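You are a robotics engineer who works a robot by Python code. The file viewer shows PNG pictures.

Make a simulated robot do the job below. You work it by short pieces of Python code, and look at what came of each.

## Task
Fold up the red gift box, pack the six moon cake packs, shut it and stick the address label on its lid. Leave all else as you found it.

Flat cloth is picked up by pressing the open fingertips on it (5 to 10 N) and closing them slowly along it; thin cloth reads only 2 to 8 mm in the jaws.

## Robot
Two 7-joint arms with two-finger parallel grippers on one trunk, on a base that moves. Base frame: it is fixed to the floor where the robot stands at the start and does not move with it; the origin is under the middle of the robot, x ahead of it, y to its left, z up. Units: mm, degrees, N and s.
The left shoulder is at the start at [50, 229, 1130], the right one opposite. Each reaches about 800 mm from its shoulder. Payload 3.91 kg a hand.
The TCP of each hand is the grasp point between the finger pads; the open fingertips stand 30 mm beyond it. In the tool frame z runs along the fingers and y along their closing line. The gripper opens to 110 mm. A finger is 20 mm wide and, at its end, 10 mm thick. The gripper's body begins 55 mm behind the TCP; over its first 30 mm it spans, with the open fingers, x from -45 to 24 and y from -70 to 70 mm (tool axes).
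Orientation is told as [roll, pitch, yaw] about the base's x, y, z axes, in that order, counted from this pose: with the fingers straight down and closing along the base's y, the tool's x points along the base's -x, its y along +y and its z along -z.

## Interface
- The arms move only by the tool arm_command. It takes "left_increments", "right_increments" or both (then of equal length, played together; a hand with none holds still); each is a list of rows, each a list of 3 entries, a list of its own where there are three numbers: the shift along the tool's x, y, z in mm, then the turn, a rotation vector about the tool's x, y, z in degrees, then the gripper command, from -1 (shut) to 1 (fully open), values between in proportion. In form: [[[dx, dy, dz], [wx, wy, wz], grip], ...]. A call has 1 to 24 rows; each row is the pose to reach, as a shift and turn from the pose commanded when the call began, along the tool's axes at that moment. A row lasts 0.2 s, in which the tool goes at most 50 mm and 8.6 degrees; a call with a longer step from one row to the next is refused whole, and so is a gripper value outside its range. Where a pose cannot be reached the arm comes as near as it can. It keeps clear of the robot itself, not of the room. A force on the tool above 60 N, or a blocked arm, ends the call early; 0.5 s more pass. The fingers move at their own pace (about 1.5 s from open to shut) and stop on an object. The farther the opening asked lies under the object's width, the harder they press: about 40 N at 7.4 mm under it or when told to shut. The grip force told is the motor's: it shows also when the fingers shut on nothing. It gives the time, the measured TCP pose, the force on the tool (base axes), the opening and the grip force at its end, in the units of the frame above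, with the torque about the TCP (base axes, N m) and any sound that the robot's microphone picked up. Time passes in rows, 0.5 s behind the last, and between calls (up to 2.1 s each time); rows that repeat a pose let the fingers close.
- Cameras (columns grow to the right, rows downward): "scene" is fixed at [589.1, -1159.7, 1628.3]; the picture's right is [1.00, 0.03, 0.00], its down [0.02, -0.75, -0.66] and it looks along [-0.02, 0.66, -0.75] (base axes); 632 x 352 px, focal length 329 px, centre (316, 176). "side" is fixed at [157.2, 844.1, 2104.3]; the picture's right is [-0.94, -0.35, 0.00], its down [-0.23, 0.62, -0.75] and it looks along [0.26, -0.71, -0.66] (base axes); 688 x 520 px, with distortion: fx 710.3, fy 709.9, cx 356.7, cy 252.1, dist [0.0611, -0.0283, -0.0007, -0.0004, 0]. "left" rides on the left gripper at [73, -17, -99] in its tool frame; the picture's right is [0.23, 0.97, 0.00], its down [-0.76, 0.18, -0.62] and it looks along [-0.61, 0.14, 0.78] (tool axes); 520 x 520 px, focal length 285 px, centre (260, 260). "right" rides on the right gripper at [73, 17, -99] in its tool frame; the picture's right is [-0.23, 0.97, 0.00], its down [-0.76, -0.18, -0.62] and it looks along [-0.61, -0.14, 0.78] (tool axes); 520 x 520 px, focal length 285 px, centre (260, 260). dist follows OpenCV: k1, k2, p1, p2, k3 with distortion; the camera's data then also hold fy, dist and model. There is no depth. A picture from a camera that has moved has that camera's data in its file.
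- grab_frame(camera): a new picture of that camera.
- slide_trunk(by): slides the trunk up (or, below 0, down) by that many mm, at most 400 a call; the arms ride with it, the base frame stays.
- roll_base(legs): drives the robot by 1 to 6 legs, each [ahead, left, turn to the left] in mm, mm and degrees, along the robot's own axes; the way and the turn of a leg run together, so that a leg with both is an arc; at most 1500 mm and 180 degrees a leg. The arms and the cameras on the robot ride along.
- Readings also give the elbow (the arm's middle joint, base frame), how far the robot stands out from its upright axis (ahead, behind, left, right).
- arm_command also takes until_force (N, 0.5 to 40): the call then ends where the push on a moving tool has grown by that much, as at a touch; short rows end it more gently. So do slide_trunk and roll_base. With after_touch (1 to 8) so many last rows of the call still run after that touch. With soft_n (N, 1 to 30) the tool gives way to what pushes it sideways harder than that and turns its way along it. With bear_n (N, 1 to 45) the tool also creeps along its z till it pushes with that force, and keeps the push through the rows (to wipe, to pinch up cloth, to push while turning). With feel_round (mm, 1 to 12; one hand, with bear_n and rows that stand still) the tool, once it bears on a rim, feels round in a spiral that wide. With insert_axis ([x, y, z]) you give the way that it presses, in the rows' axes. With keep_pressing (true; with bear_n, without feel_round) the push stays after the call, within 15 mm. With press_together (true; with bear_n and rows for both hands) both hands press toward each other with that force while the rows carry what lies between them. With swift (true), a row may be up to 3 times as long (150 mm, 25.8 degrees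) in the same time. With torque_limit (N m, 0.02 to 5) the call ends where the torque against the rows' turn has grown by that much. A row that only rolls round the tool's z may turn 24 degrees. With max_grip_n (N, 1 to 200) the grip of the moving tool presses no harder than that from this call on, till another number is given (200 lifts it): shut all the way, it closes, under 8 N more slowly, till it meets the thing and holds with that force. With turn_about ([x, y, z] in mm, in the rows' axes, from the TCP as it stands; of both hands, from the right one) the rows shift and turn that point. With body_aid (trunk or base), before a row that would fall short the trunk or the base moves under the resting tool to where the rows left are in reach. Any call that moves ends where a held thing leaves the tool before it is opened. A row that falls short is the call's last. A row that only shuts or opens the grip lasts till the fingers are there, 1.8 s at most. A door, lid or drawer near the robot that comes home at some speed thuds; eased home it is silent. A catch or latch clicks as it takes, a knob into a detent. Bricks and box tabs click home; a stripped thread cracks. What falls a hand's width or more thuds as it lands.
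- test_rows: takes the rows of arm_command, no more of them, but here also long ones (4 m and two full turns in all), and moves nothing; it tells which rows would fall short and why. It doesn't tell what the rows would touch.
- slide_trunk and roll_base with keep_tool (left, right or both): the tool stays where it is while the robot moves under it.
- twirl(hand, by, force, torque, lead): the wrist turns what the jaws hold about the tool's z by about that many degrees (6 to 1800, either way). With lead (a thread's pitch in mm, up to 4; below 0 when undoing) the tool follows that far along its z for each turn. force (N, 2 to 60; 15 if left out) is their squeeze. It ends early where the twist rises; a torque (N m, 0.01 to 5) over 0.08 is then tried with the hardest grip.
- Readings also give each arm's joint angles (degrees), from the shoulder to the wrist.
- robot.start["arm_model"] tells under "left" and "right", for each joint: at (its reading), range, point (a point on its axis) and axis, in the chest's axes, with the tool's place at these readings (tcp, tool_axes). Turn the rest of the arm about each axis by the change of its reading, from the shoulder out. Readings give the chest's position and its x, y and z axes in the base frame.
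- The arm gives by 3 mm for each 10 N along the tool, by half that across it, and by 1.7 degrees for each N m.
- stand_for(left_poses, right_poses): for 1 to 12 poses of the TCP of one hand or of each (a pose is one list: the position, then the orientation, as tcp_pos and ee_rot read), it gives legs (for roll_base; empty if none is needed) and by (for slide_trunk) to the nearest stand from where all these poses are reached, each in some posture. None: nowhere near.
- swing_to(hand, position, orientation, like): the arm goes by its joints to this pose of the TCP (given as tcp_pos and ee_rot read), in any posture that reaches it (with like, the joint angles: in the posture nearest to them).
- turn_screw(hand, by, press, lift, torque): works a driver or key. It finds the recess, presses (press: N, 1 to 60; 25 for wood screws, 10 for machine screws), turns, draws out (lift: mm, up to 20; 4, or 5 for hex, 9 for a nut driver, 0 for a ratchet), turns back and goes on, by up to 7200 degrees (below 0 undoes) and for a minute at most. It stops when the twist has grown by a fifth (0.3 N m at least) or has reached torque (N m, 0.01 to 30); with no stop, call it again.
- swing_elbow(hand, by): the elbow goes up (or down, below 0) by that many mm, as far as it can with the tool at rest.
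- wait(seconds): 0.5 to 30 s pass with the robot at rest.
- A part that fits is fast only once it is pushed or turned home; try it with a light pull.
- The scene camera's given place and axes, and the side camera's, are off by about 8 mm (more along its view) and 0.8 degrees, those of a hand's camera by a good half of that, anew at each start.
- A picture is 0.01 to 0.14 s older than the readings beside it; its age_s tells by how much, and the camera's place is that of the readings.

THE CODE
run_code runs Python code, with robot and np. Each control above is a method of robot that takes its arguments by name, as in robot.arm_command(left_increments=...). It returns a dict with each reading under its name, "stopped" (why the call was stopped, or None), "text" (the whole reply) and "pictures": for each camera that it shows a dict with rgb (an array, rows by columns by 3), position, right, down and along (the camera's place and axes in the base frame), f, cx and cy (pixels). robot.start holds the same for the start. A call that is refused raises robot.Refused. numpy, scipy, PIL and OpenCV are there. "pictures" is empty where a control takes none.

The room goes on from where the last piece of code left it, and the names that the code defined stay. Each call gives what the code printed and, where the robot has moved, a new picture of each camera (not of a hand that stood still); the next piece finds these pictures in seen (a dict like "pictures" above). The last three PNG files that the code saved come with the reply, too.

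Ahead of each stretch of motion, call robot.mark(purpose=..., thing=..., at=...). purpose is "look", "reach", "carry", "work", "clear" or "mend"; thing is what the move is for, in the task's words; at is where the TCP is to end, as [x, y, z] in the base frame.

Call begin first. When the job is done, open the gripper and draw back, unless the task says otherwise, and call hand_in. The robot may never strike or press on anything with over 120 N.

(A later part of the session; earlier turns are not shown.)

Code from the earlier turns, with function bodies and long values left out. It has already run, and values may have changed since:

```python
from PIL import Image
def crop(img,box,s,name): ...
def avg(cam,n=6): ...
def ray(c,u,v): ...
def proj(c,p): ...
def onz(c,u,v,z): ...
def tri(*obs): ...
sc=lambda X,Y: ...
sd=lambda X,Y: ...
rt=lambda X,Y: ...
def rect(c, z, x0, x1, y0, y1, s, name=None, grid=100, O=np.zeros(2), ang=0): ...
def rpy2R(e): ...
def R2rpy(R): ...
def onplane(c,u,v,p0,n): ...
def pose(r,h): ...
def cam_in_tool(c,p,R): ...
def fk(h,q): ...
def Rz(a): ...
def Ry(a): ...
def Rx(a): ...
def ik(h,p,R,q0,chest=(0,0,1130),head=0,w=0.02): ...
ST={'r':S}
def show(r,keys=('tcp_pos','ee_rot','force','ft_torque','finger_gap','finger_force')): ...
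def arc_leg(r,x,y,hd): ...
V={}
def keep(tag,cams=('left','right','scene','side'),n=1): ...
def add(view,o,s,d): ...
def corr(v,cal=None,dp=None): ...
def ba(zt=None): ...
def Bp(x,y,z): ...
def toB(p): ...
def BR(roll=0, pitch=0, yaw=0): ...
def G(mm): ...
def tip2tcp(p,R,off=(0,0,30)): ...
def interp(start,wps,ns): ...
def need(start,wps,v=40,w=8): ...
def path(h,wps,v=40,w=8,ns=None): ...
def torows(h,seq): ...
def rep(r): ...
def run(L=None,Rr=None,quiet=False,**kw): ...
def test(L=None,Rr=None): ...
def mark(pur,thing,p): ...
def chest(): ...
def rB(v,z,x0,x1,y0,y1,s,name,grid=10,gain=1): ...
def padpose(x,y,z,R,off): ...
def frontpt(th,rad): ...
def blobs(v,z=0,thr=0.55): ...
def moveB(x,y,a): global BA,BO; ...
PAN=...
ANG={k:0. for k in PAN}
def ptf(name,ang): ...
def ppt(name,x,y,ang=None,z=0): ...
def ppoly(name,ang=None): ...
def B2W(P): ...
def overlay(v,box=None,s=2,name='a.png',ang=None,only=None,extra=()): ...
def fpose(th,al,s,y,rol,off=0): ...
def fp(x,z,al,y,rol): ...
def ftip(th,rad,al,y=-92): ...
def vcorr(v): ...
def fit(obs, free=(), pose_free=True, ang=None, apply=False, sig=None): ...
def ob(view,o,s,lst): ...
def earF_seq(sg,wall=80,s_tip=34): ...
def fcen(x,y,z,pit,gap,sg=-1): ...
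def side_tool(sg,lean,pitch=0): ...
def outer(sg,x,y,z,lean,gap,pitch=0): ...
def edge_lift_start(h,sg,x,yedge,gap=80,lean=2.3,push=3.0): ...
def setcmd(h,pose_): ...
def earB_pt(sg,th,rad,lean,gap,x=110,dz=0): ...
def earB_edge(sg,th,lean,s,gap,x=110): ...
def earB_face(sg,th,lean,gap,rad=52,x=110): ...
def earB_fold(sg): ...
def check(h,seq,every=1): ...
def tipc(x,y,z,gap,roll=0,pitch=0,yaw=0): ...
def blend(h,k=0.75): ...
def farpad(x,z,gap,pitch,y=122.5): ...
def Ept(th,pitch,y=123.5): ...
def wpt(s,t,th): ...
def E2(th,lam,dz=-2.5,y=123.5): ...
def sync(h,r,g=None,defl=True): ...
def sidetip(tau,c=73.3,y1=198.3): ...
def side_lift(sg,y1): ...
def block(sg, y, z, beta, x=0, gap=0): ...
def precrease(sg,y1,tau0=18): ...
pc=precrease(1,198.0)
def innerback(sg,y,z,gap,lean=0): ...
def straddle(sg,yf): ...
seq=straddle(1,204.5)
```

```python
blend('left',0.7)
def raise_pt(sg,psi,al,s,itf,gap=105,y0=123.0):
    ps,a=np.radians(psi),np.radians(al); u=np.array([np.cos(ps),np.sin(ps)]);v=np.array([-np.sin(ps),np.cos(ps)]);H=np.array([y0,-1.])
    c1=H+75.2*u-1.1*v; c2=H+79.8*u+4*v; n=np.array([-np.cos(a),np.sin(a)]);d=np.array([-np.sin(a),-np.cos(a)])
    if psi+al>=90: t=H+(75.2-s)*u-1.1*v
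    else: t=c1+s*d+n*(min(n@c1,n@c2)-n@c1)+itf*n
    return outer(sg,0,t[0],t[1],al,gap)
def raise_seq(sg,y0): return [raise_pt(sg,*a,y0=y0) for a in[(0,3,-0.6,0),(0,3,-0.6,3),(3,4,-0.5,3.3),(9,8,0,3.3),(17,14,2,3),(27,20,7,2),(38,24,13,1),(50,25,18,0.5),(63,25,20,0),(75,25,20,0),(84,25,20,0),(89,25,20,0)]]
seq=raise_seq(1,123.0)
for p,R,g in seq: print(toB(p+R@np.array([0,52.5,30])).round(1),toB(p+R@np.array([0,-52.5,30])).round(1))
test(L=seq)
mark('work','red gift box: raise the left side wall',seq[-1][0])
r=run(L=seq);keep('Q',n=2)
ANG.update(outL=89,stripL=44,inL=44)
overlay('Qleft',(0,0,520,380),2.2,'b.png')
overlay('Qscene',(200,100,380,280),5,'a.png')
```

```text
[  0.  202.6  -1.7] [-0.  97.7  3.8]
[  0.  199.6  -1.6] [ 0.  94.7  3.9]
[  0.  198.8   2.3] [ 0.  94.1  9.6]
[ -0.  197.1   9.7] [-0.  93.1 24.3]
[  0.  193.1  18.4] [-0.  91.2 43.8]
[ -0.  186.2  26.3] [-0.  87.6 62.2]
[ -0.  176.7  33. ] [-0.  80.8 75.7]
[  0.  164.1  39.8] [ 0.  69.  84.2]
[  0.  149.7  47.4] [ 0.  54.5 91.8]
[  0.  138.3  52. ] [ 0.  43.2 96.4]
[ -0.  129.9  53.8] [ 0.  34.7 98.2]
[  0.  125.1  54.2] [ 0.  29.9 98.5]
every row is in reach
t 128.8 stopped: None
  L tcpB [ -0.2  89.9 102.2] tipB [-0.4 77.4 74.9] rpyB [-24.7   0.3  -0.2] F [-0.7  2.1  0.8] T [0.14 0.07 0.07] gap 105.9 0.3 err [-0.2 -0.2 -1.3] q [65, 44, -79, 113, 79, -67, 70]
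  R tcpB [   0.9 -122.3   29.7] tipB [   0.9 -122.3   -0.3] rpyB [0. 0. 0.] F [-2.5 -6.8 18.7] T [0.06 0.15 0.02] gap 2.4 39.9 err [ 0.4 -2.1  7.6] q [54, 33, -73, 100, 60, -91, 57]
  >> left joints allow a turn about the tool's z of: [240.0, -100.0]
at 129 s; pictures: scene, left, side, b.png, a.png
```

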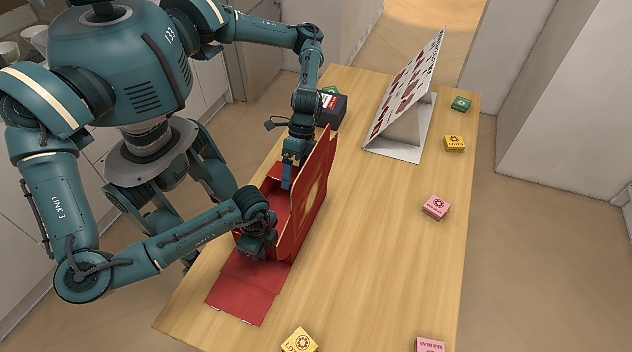

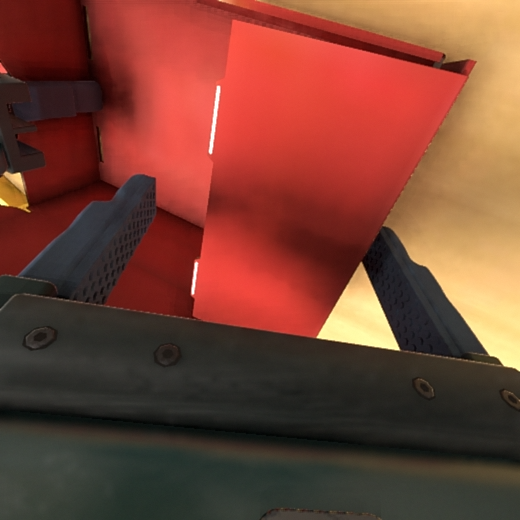

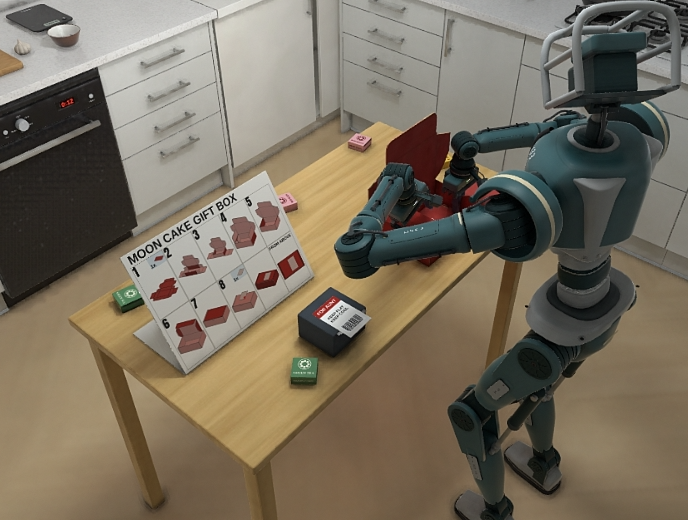

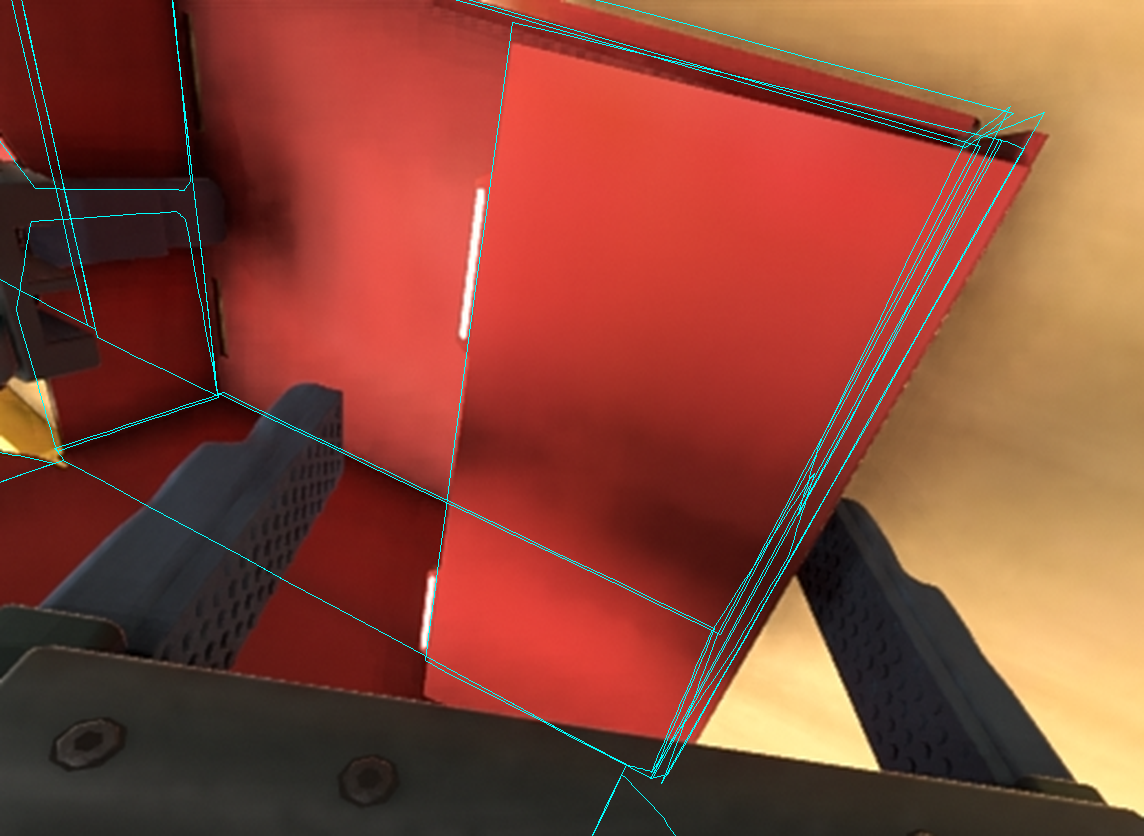

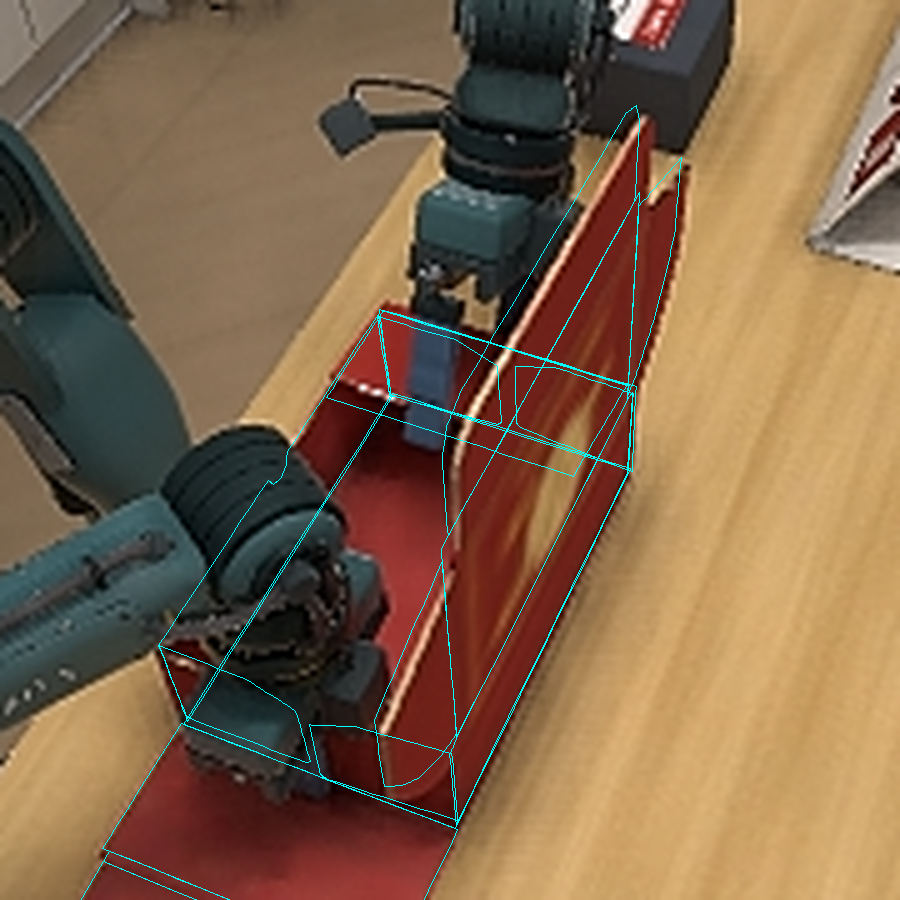

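```python
o1=ob('Qleft',(0,0),2.2,[('inL',-72.7,276.3,512,42),('inL',72.7,276.3,425,697),('outL',-79.4,197.3,1040,133),('front',-151.7,120,975,126),('floor',41.6,-116.6,221,318),('floor',-41.6,-116.6,193,75)])
o1+=ob('Qscene',(200,100),5,[('inL',-72.7,276.3,331,376),('outL',-79.4,197.3,383,304),('outR',79.4,-122.7,458,832),('outR',-79.4,-197.3,103,854)])
x=fit(o1,free=['outL',('stripL','inL'),'front'])
crop(V['Qleft']['rgb'],(330,0,520,130),6,'a.png')
```

```text
pose [ 1.  -2.1  0.2] sd [0.7 0.9 0.2] {'outL': (84.0, 0.5), "('stripL', 'inL')": (42.0, 0.5), 'front': (89.1, 0.4)} res [1.  2.4 4.7 0.2 0.7 0.8 0.2 0.4 0.8 0.1]
at 129 s; pictures: a.png
```

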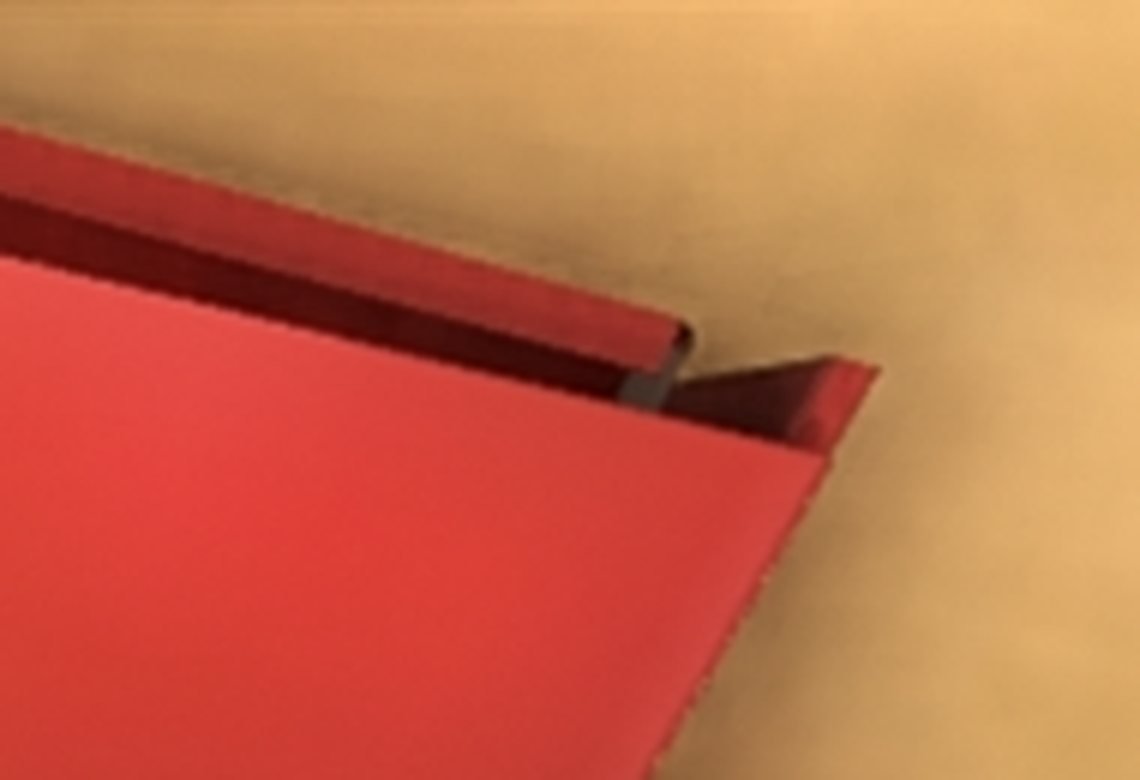

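```python
import inspect
print(PAN)
rep(ST['r'])
keep('R0',('left','right','scene','side'),n=2)
Image.fromarray(V['R0left']['rgb']).resize((1040,1040),Image.LANCZOS).save('a.png')
Image.fromarray(V['R0scene']['rgb']).resize((1264,704),Image.LANCZOS).save('b.png')
Image.fromarray(V['R0side']['rgb']).resize((1376,1040),Image.LANCZOS).save('c.png')
```

```text
{'floor': (None, None, [(-78, -122.7), (78, -122.7), (78, 122.7), (-78, 122.7)]), 'front': ('floor', ((-78, 0), (0, 1)), [(-78, -120), (-151.7, -120), (-151.7, -10.5), (-144, -7), (-141, 0), (-144, 7), (-151.7, 10.5), (-151.7, 120), (-78, 120)]), 'back': ('floor', ((78, 0), (0, -1)), [(78, -120), (151, -120), (153.5, -112), (153.5, 112), (151, 120), (78, 120)]), 'lid': ('back', ((153.5, 0), (0, -1)), [(153.5, -112), (308, -112), (308, 112), (153.5, 112)]), 'tuck': ('lid', ((308, 0), (0, -1)), [(308, -105.5), (358, -105.5), (371, -100), (377, -87), (377, 87), (371, 100), (358, 105.5), (308, 105.5)]), 'earFL': ('front', ((0, 120), (1, 0)), [(-80.8, 120), (-80.8, 191), (-84, 194), (-134.5, 194), (-148, 169), (-150.3, 120)]), 'earBL': ('back', ((0, 120), (1, 0)), [(81.3, 120), (81.3, 191), (84.5, 194), (135.4, 194), (148, 169), (151, 120)]), 'dustL': ('lid', ((0, 112), (1, 0)), [(157, 112), (163, 127), (180, 149), (200, 164), (222, 176.5), (277.4, 176.5), (299, 112)]), 'outL': ('floor', ((0, 122.7), (1, 0)), [(-79.4, 122.7), (-79.4, 197.3), (79.4, 197.3), (79.4, 122.7)]), 'stripL': ('outL', ((0, 197.3), (1, 0)), [(-75.3, 197.3), (-75.3, 203), (75.3, 203), (75.3, 197.3)]), 'inL': ('stripL', ((0, 203), (1, 0)), [(-75.3, 203), (-72.7, 276.3), (72.7, 276.3), (75.3, 203)]), 'earFR': ('front', ((0, -120), (-1, 0)), [(-80.8, -120), (-80.8, -191), (-84, -194), (-134.5, -194), (-148, -169), (-150.3, -120)]), 'earBR': ('back', ((0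, -120), (-1, 0)), [(81.3, -120), (81.3, -191), (84.5, -194), (135.4, -194), (148, -169), (151, -120)]), 'dustR': ('lid', ((0, -112), (-1, 0)), [(157, -112), (163, -127), (180, -149), (200, -164), (222, -176.5), (277.4, -176.5), (299, -112)]), 'outR': ('floor', ((0, -122.7), (-1, 0)), [(-79.4, -122.7), (-79.4, -197.3), (79.4, -197.3), (79.4, -122.7)]), 'stripR': ('outR', ((0, -197.3), (-1, 0)), [(-75.3, -197.3), (-75.3, -203), (75.3, -203), (75.3, -197.3)]), 'inR': ('stripR', ((0, -203), (-1, 0)), [(-75.3, -203), (-72.7, -276.3), (72.7, -276.3), (75.3, -203)])}
t 128.8 stopped: None
  L tcpB [ -0.2  89.9 102.2] tipB [-0.4 77.4 74.9] rpyB [-24.7   0.3  -0.2] F [-0.7  2.1  0.8] T [0.14 0.07 0.07] gap 105.9 0.3 err [-0.2 -0.2 -1.3] q [65, 44, -79, 113, 79, -67, 70]
  R tcpB [   0.9 -122.3   29.7] tipB [   0.9 -122.3   -0.3] rpyB [0. 0. 0.] F [-2.5 -6.8 18.7] T [0.06 0.15 0.02] gap 2.4 39.9 err [ 0.4 -2.1  7.6] q [54, 33, -73, 100, 60, -91, 57]
  >> left joints allow a turn about the tool's z of: [240.0, -100.0]
at 129 s; pictures: a.png, b.png, c.png
```

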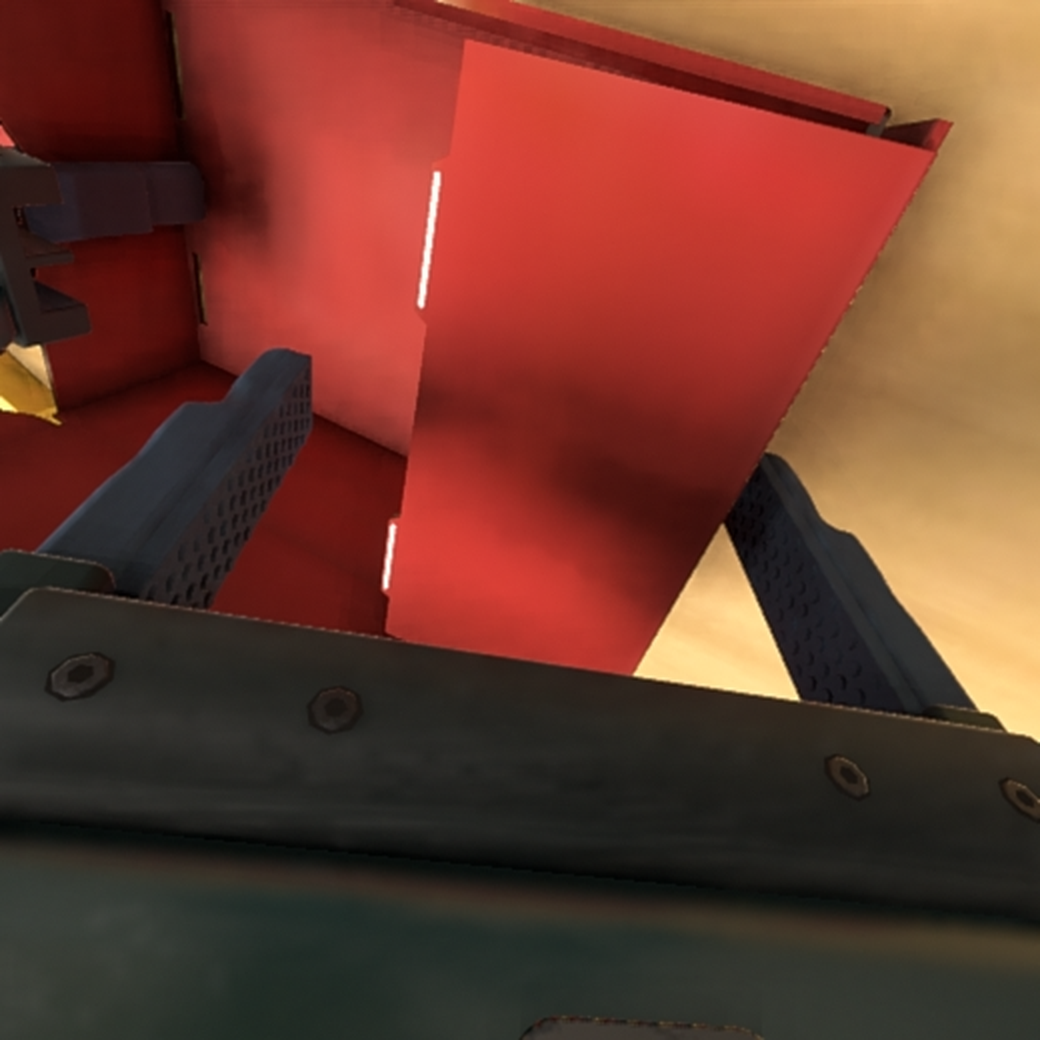

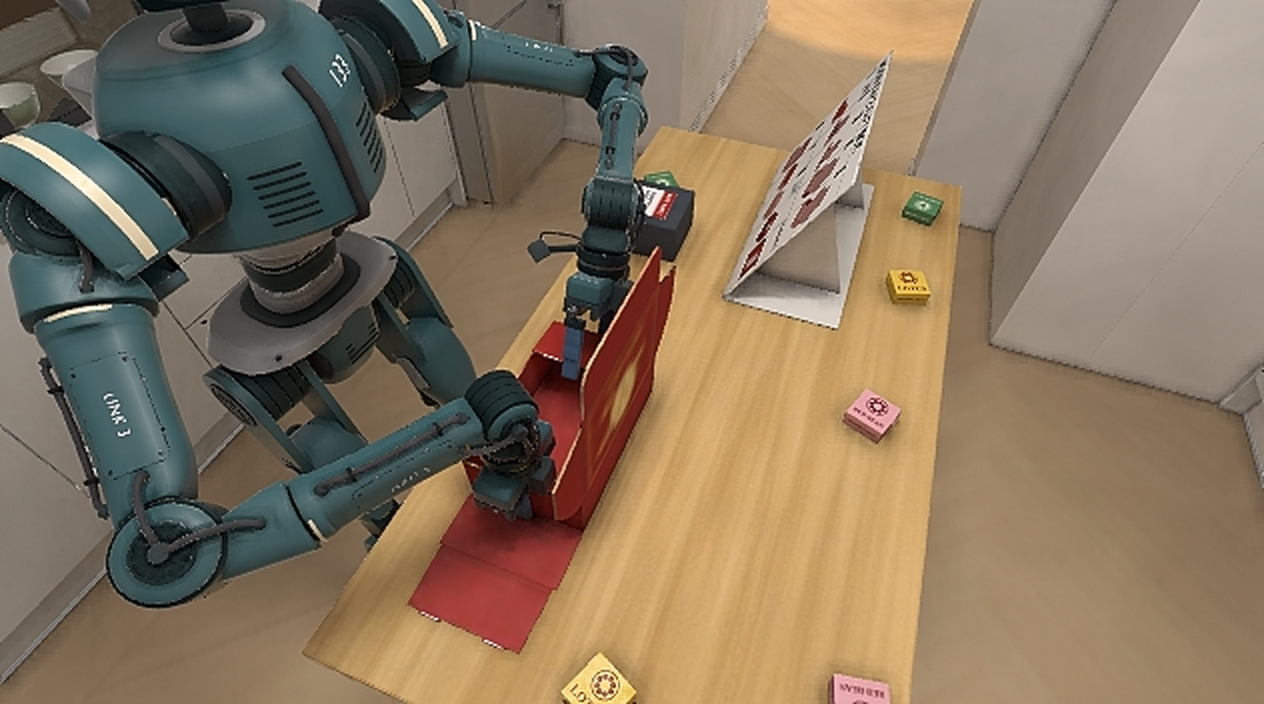

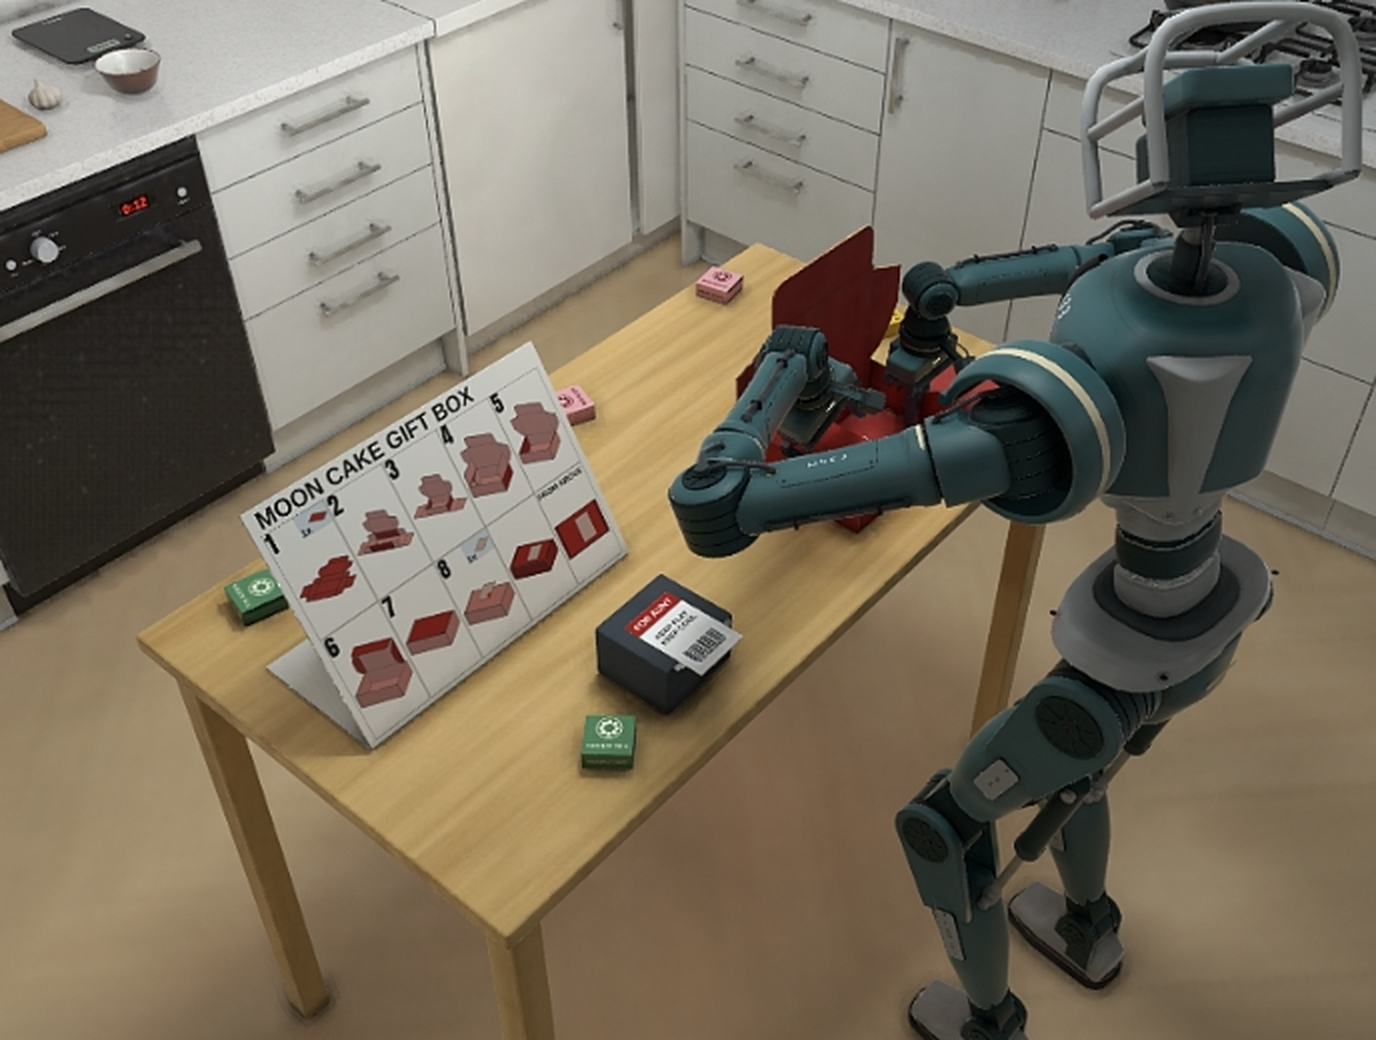

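```python
moveB(1,-2.1,0.2)
ANG.update(outL=84,stripL=42,inL=42)
overlay('R0left',None,2,'a.png',only=['floor','front','back','outL','inL','earFL'])
print('inner free edge',ppt('inL',0,276.3).round(1),'top',ppt('outL',0,197.3).round(1))
p,R=pose(ST['r'],'left')
print('outer pad tip',toB(p+R@[0,52.9,30]).round(1),'inner',toB(p+R@[0,-52.9,30]).round(1))
a=dict(ANG);a.update(outL=90);print('at 90',ppt('inL',0,276.3,a).round(1),ppt('inL',0,203,a).round(1),ppt('outL',0,197.3,a).round(1))
for al,g,z in [(25,105,58),(25,88,60),(25,72,59),(24,59,55),(20,54,41),(14,44,34),(7,31,30),(3,20,28),(0,7,27)]:
    t=np.array([124-g*np.cos(np.radians(al)),z+g*np.sin(np.radians(al))]); d=t-[118,74]
    print(al,g,z,'inner tip',t.round(1),'r',np.hypot(*d).round(1),'ang below horiz',np.degrees(np.arctan2(-d[1],-d[0])).round(1))
```

```text
box [ 480.2 -649.1  853. ] -19.71
inner free edge [ 0.  55.3 92.6] top [  0.  129.8  73.5]
outer pad tip [ -0.9 127.6  52.8] inner [-1.4 31.4 97. ]
at 90 [ 0.  45.9 85. ] [  0.  118.8  77.3] [  0.  122.   73.9]
25 105 58 inner tip [ 28.8 102.4] r 93.6 ang below horiz -17.7
25 88 60 inner tip [44.2 97.2] r 77.3 ang below horiz -17.5
25 72 59 inner tip [58.7 89.4] r 61.2 ang below horiz -14.6
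24 59 55 inner tip [70.1 79. ] r 48.2 ang below horiz -6.0
20 54 41 inner tip [73.3 59.5] r 47.0 ang below horiz 18.0
14 44 34 inner tip [81.3 44.6] r 47.0 ang below horiz 38.7
7 31 30 inner tip [93.2 33.8] r 47.2 ang below horiz 58.4
3 20 28 inner tip [104.  29.] r 47.1 ang below horiz 72.7
0 7 27 inner tip [117.  27.] r 47.0 ang below horiz 88.8
at 129 s; pictures: a.png
```

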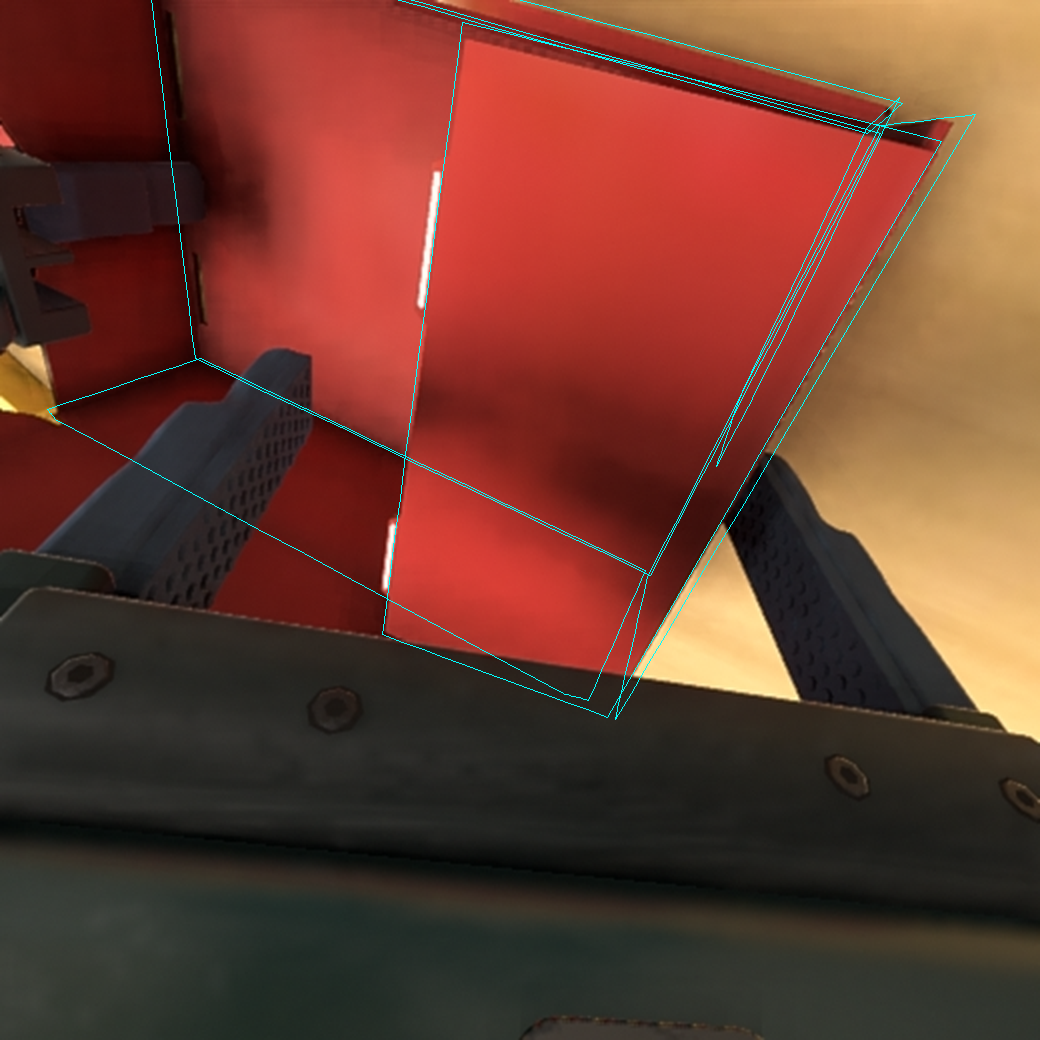

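```python
def foldin(sg,y=123.7,x=0): return [outer(sg,x,y,z,al,g) for al,g,z in [(25,96,58),(25,85,60),(25,73,59),(24,62,56),(22,56,48),(20,54,41),(17,49,37),(14,44,34),(10,37,32),(7,31,30),(5,25,29),(3,20,28)]]
seq=foldin(1)
mark('work','red gift box: fold the left inner wall down over the ears',seq[-1][0])
s=path('left',seq[:10],ns=[1]*10)
r=run(L=s)
keep('R1',('left','right','scene'))
Image.fromarray(V['R1left']['rgb']).resize((1040,1040),Image.LANCZOS).save('a.png')
Image.fromarray(V['R1right']['rgb']).resize((1040,1040),Image.LANCZOS).save('b.png')
```

```text
t 131.5 stopped: stopped in row 10 (left hand): the held thing left the tool; the commanded pose is now the measured one
  L tcpB [  1.7 110.   64.9] tipB [  1.6 105.8  35.2] rpyB [-7.9  0.1 -0.1] F [-1.5 -1.1  1. ] T [-0.04  0.03 -0.02] gap 34.7 0.2 err [-0.4 -0.2  0.4] q [67, 38, -85, 108, 72, -79, 75]
  R tcpB [  -0.4 -119.9   29.7] tipB [  -0.4 -119.9   -0.3] rpyB [ 0.   0.  -0.2] F [-2.5 -5.7 18.8] T [ 0.07  0.19 -0.02] gap 2.4 40.5 err [ 0.5 -1.8  7.6] q [54, 33, -73, 100, 60, -91, 57]
  >> left joints allow a turn about the tool's z of: [250.0, -100.0] | stopped in row 10 (left hand): the held thing left the tool; the commanded pose is now the measured one
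at 131 s; pictures: scene, left, side, a.png, b.png
```

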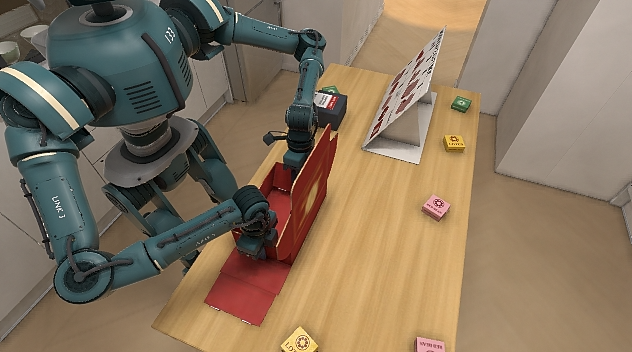

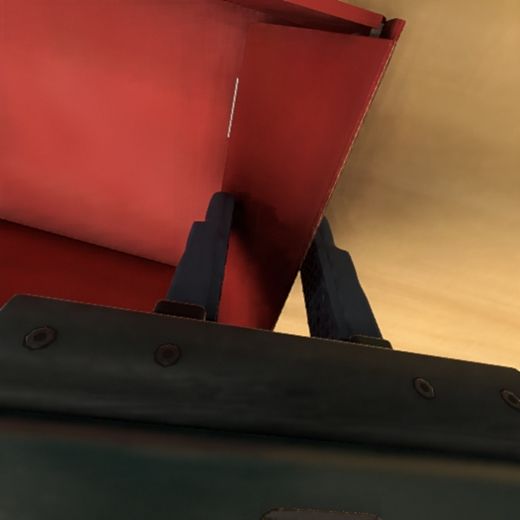

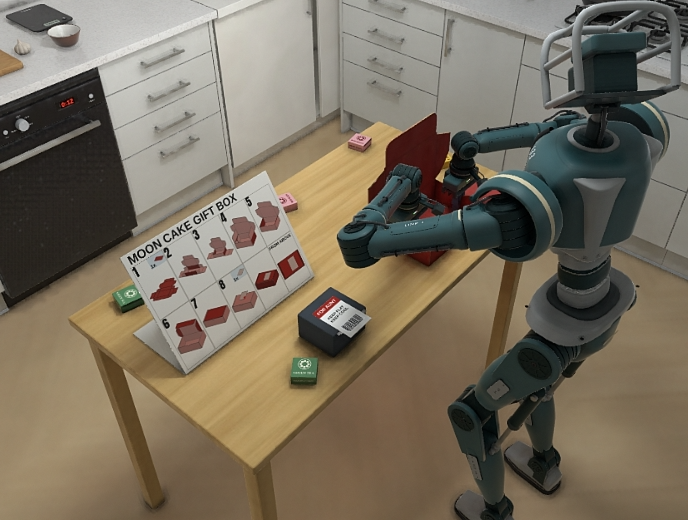

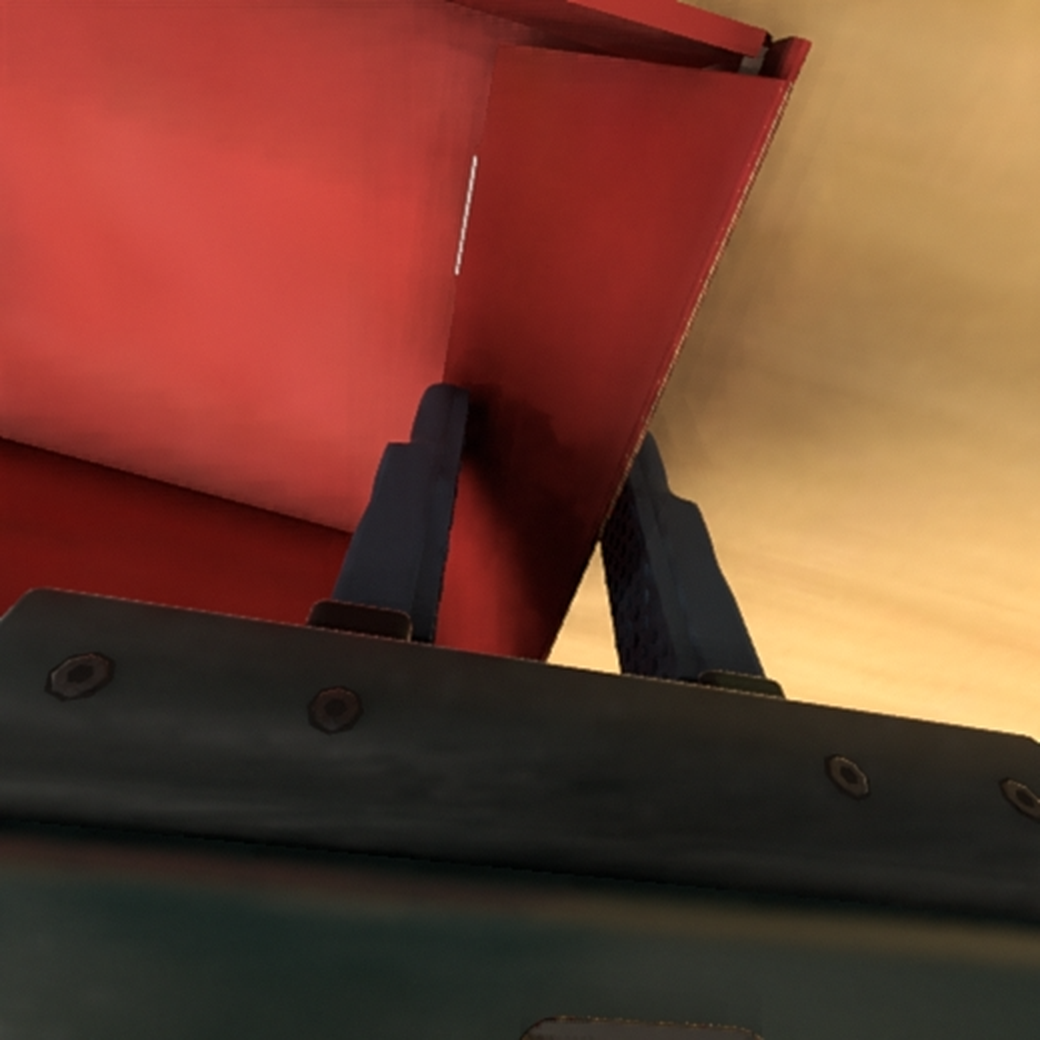

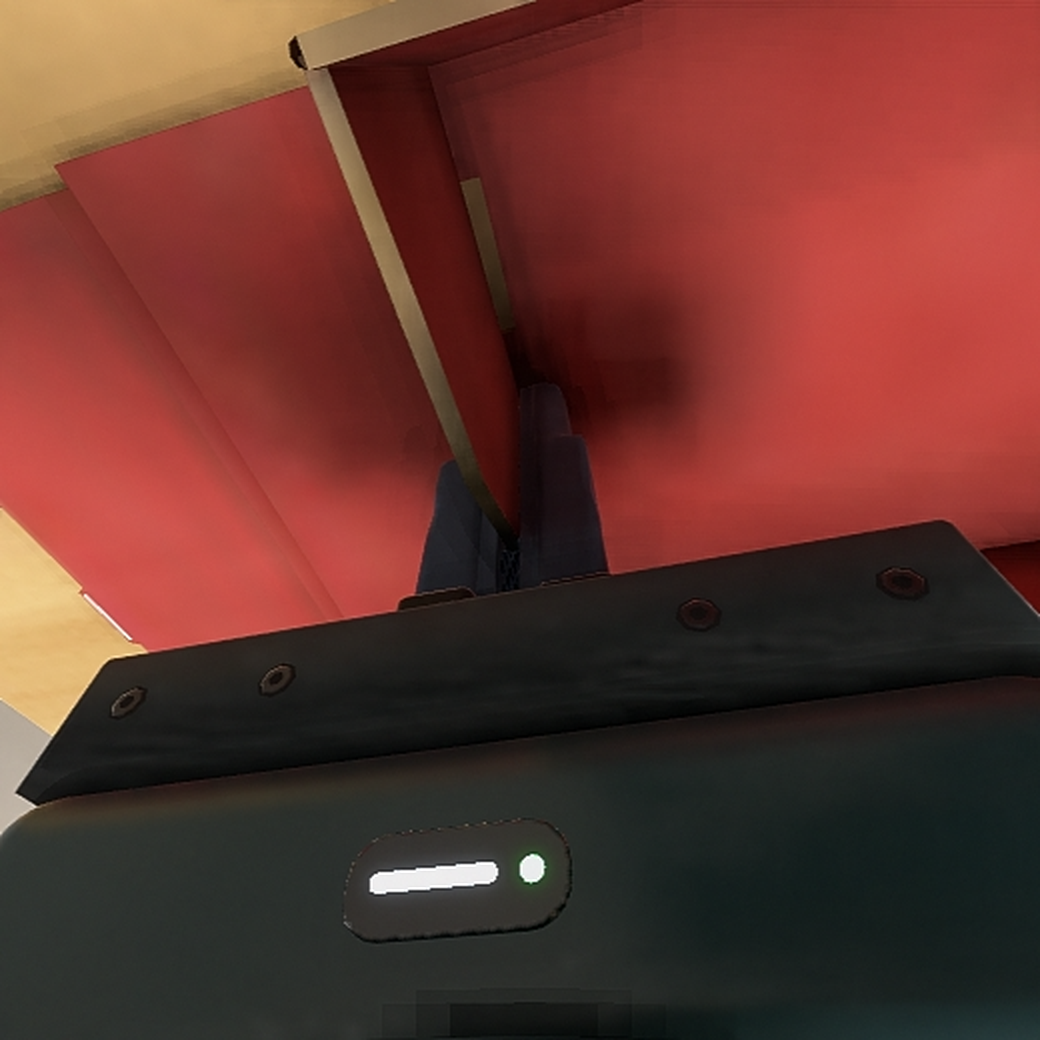

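```python
seq=[outer(1,0,123.9,z,al,g) for al,g,z in [(6,27,28),(3,20,25),(1,14,23),(0,10,22)]]+[tipc(0,119.8,22,5),tipc(0,119.8,22,5)]
mark('work','red gift box: press the left inner wall out against the ears',seq[-1][0])
s=path('left',seq,ns=[1]*len(seq))
r=run(L=s)
keep('R2',('left','right','scene'))
Image.fromarray(V['R2left']['rgb']).resize((1040,1040),Image.LANCZOS).save('a.png')
```

```text
t 132.8 stopped: None
  L tcpB [  0.8 118.7  60. ] tipB [  1.1 118.4  30. ] rpyB [-0.5 -0.6  0. ] F [ 2.7 -1.7 16.2] T [-0.06 -0.22 -0.14] gap 9.0 19.8 err [ 0.8 -1.1  8. ] q [68, 35, -88, 107, 70, -85, 78]
  R tcpB [  -0.4 -119.9   29.7] tipB [  -0.4 -119.9   -0.3] rpyB [ 0.   0.  -0.2] F [-0.4 -6.1 18.3] T [0.02 0.16 0.01] gap 2.4 40.1 err [ 0.5 -1.8  7.6] q [54, 33, -73, 100, 60, -91, 57]
  >> left joints allow a turn about the tool's z of: [250.0, -100.0]
at 133 s; pictures: scene, left, side, a.png
```

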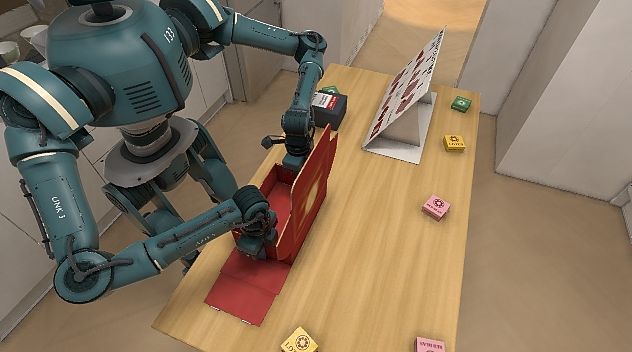

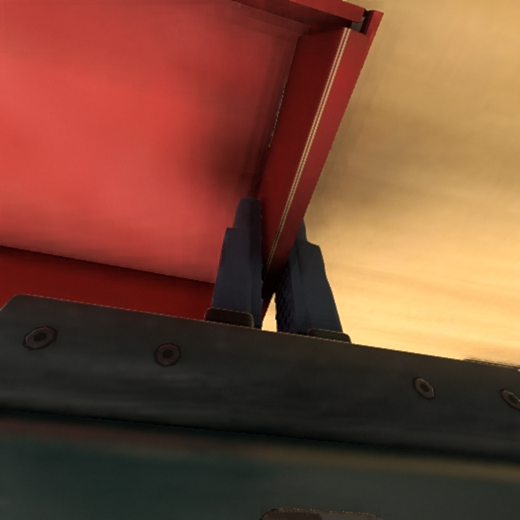

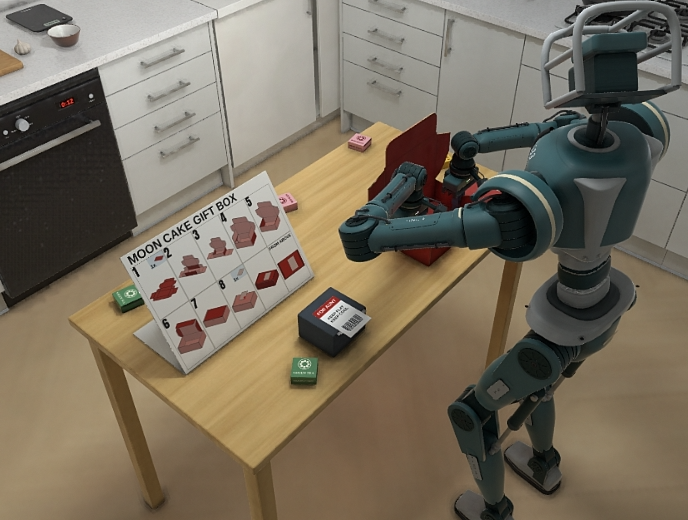

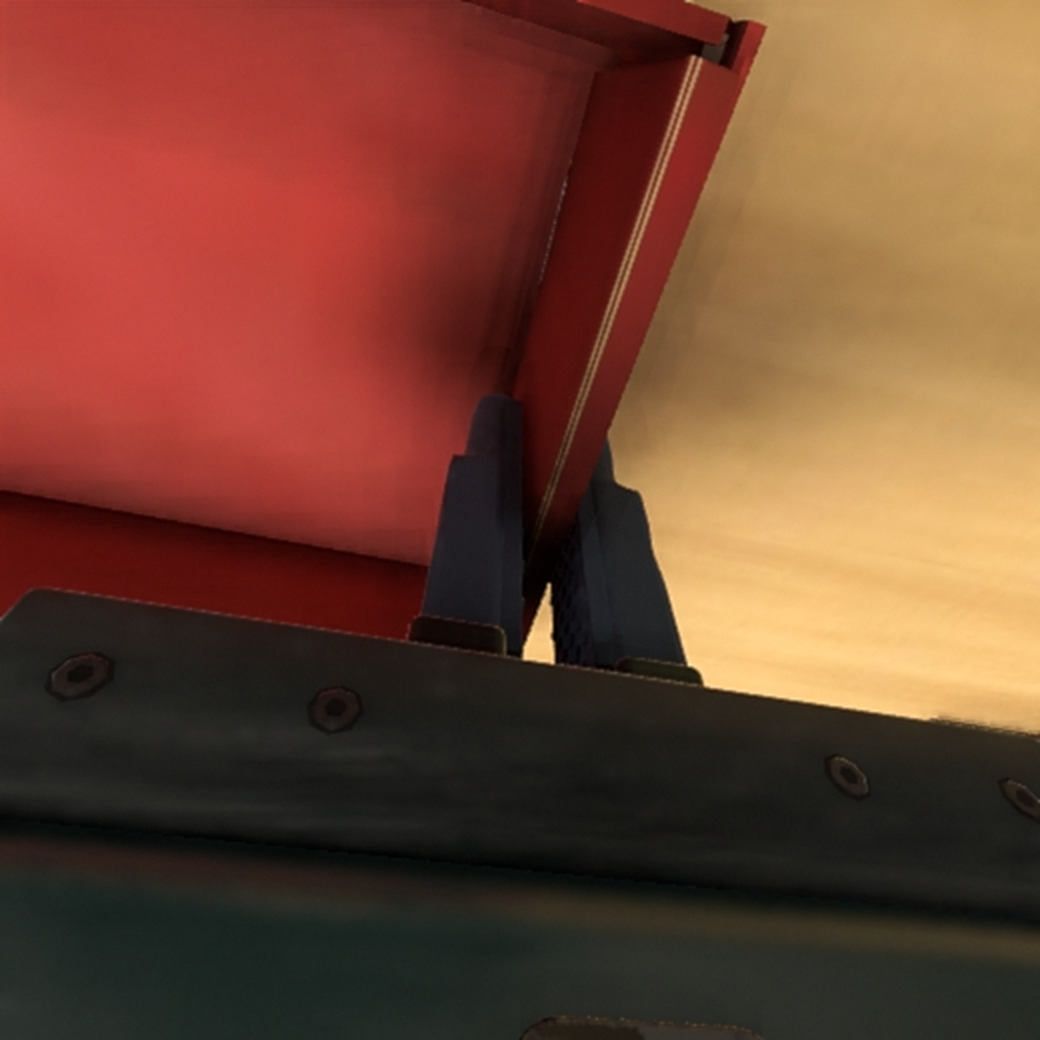

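```python
print(r['text'])
keep('R2',('left',),n=4)
g=V['R2left']['rgb'].astype(np.float32)
g=np.clip((g/255)**0.6*255,0,255).astype(np.uint8)
Image.fromarray(g).crop((220,0,400,220)).resize((900,1100),Image.LANCZOS).save('a.png')
ANG.update(outL=90,stripL=90,inL=90)
overlay('R2left',(220,0,400,220),5,'b.png',only=['floor','front','outL','inL','earFL'])
```

```text
time_s: 132.8
left_tcp_pos: [521.0, -537.6, 913.0]
left_ee_rot: [-0.5, -0.6, -19.7]
left_force: [2.0, -2.5, 16.2]
left_ft_torque: [-0.13, -0.19, -0.14]
left_finger_gap: 9.0
left_finger_force: 19.8
left_joint angles: [68.0, 35.3, -87.8, 107.1, 69.5, -84.8, 77.7]
left_elbow: [542.1, -238.7, 1133.6]
right_tcp_pos: [439.4, -761.8, 882.7]
right_ee_rot: [0.0, 0.0, -19.9]
right_force: [-2.4, -5.6, 18.3]
right_still pressing with: 18
right_ft_torque: [0.07, 0.15, 0.01]
right_finger_gap: 2.4
right_finger_force: 40.1
right_joint angles: [54.0, 33.2, -73.1, 100.0, 60.2, -90.9, 57.0]
right_elbow: [192.7, -928.5, 1080.6]
left joints allow a turn about the tool's z of: [250.0, -100.0]
trunk travel left (down, up): [-452.0, 51.0]
robot x, y, heading: [105.1, -467.7, -25.2]
stands out: [472.0, 295.0, 449.0, 450.0]
chest position: [105.5, -466.0, 1230.8]
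chest axes: [[0.9058, -0.4237, 0.0021], [0.4237, 0.9058, 0.0007], [-0.0022, 0.0003, 1.0]]
at 134 s; pictures: a.png, b.png
```

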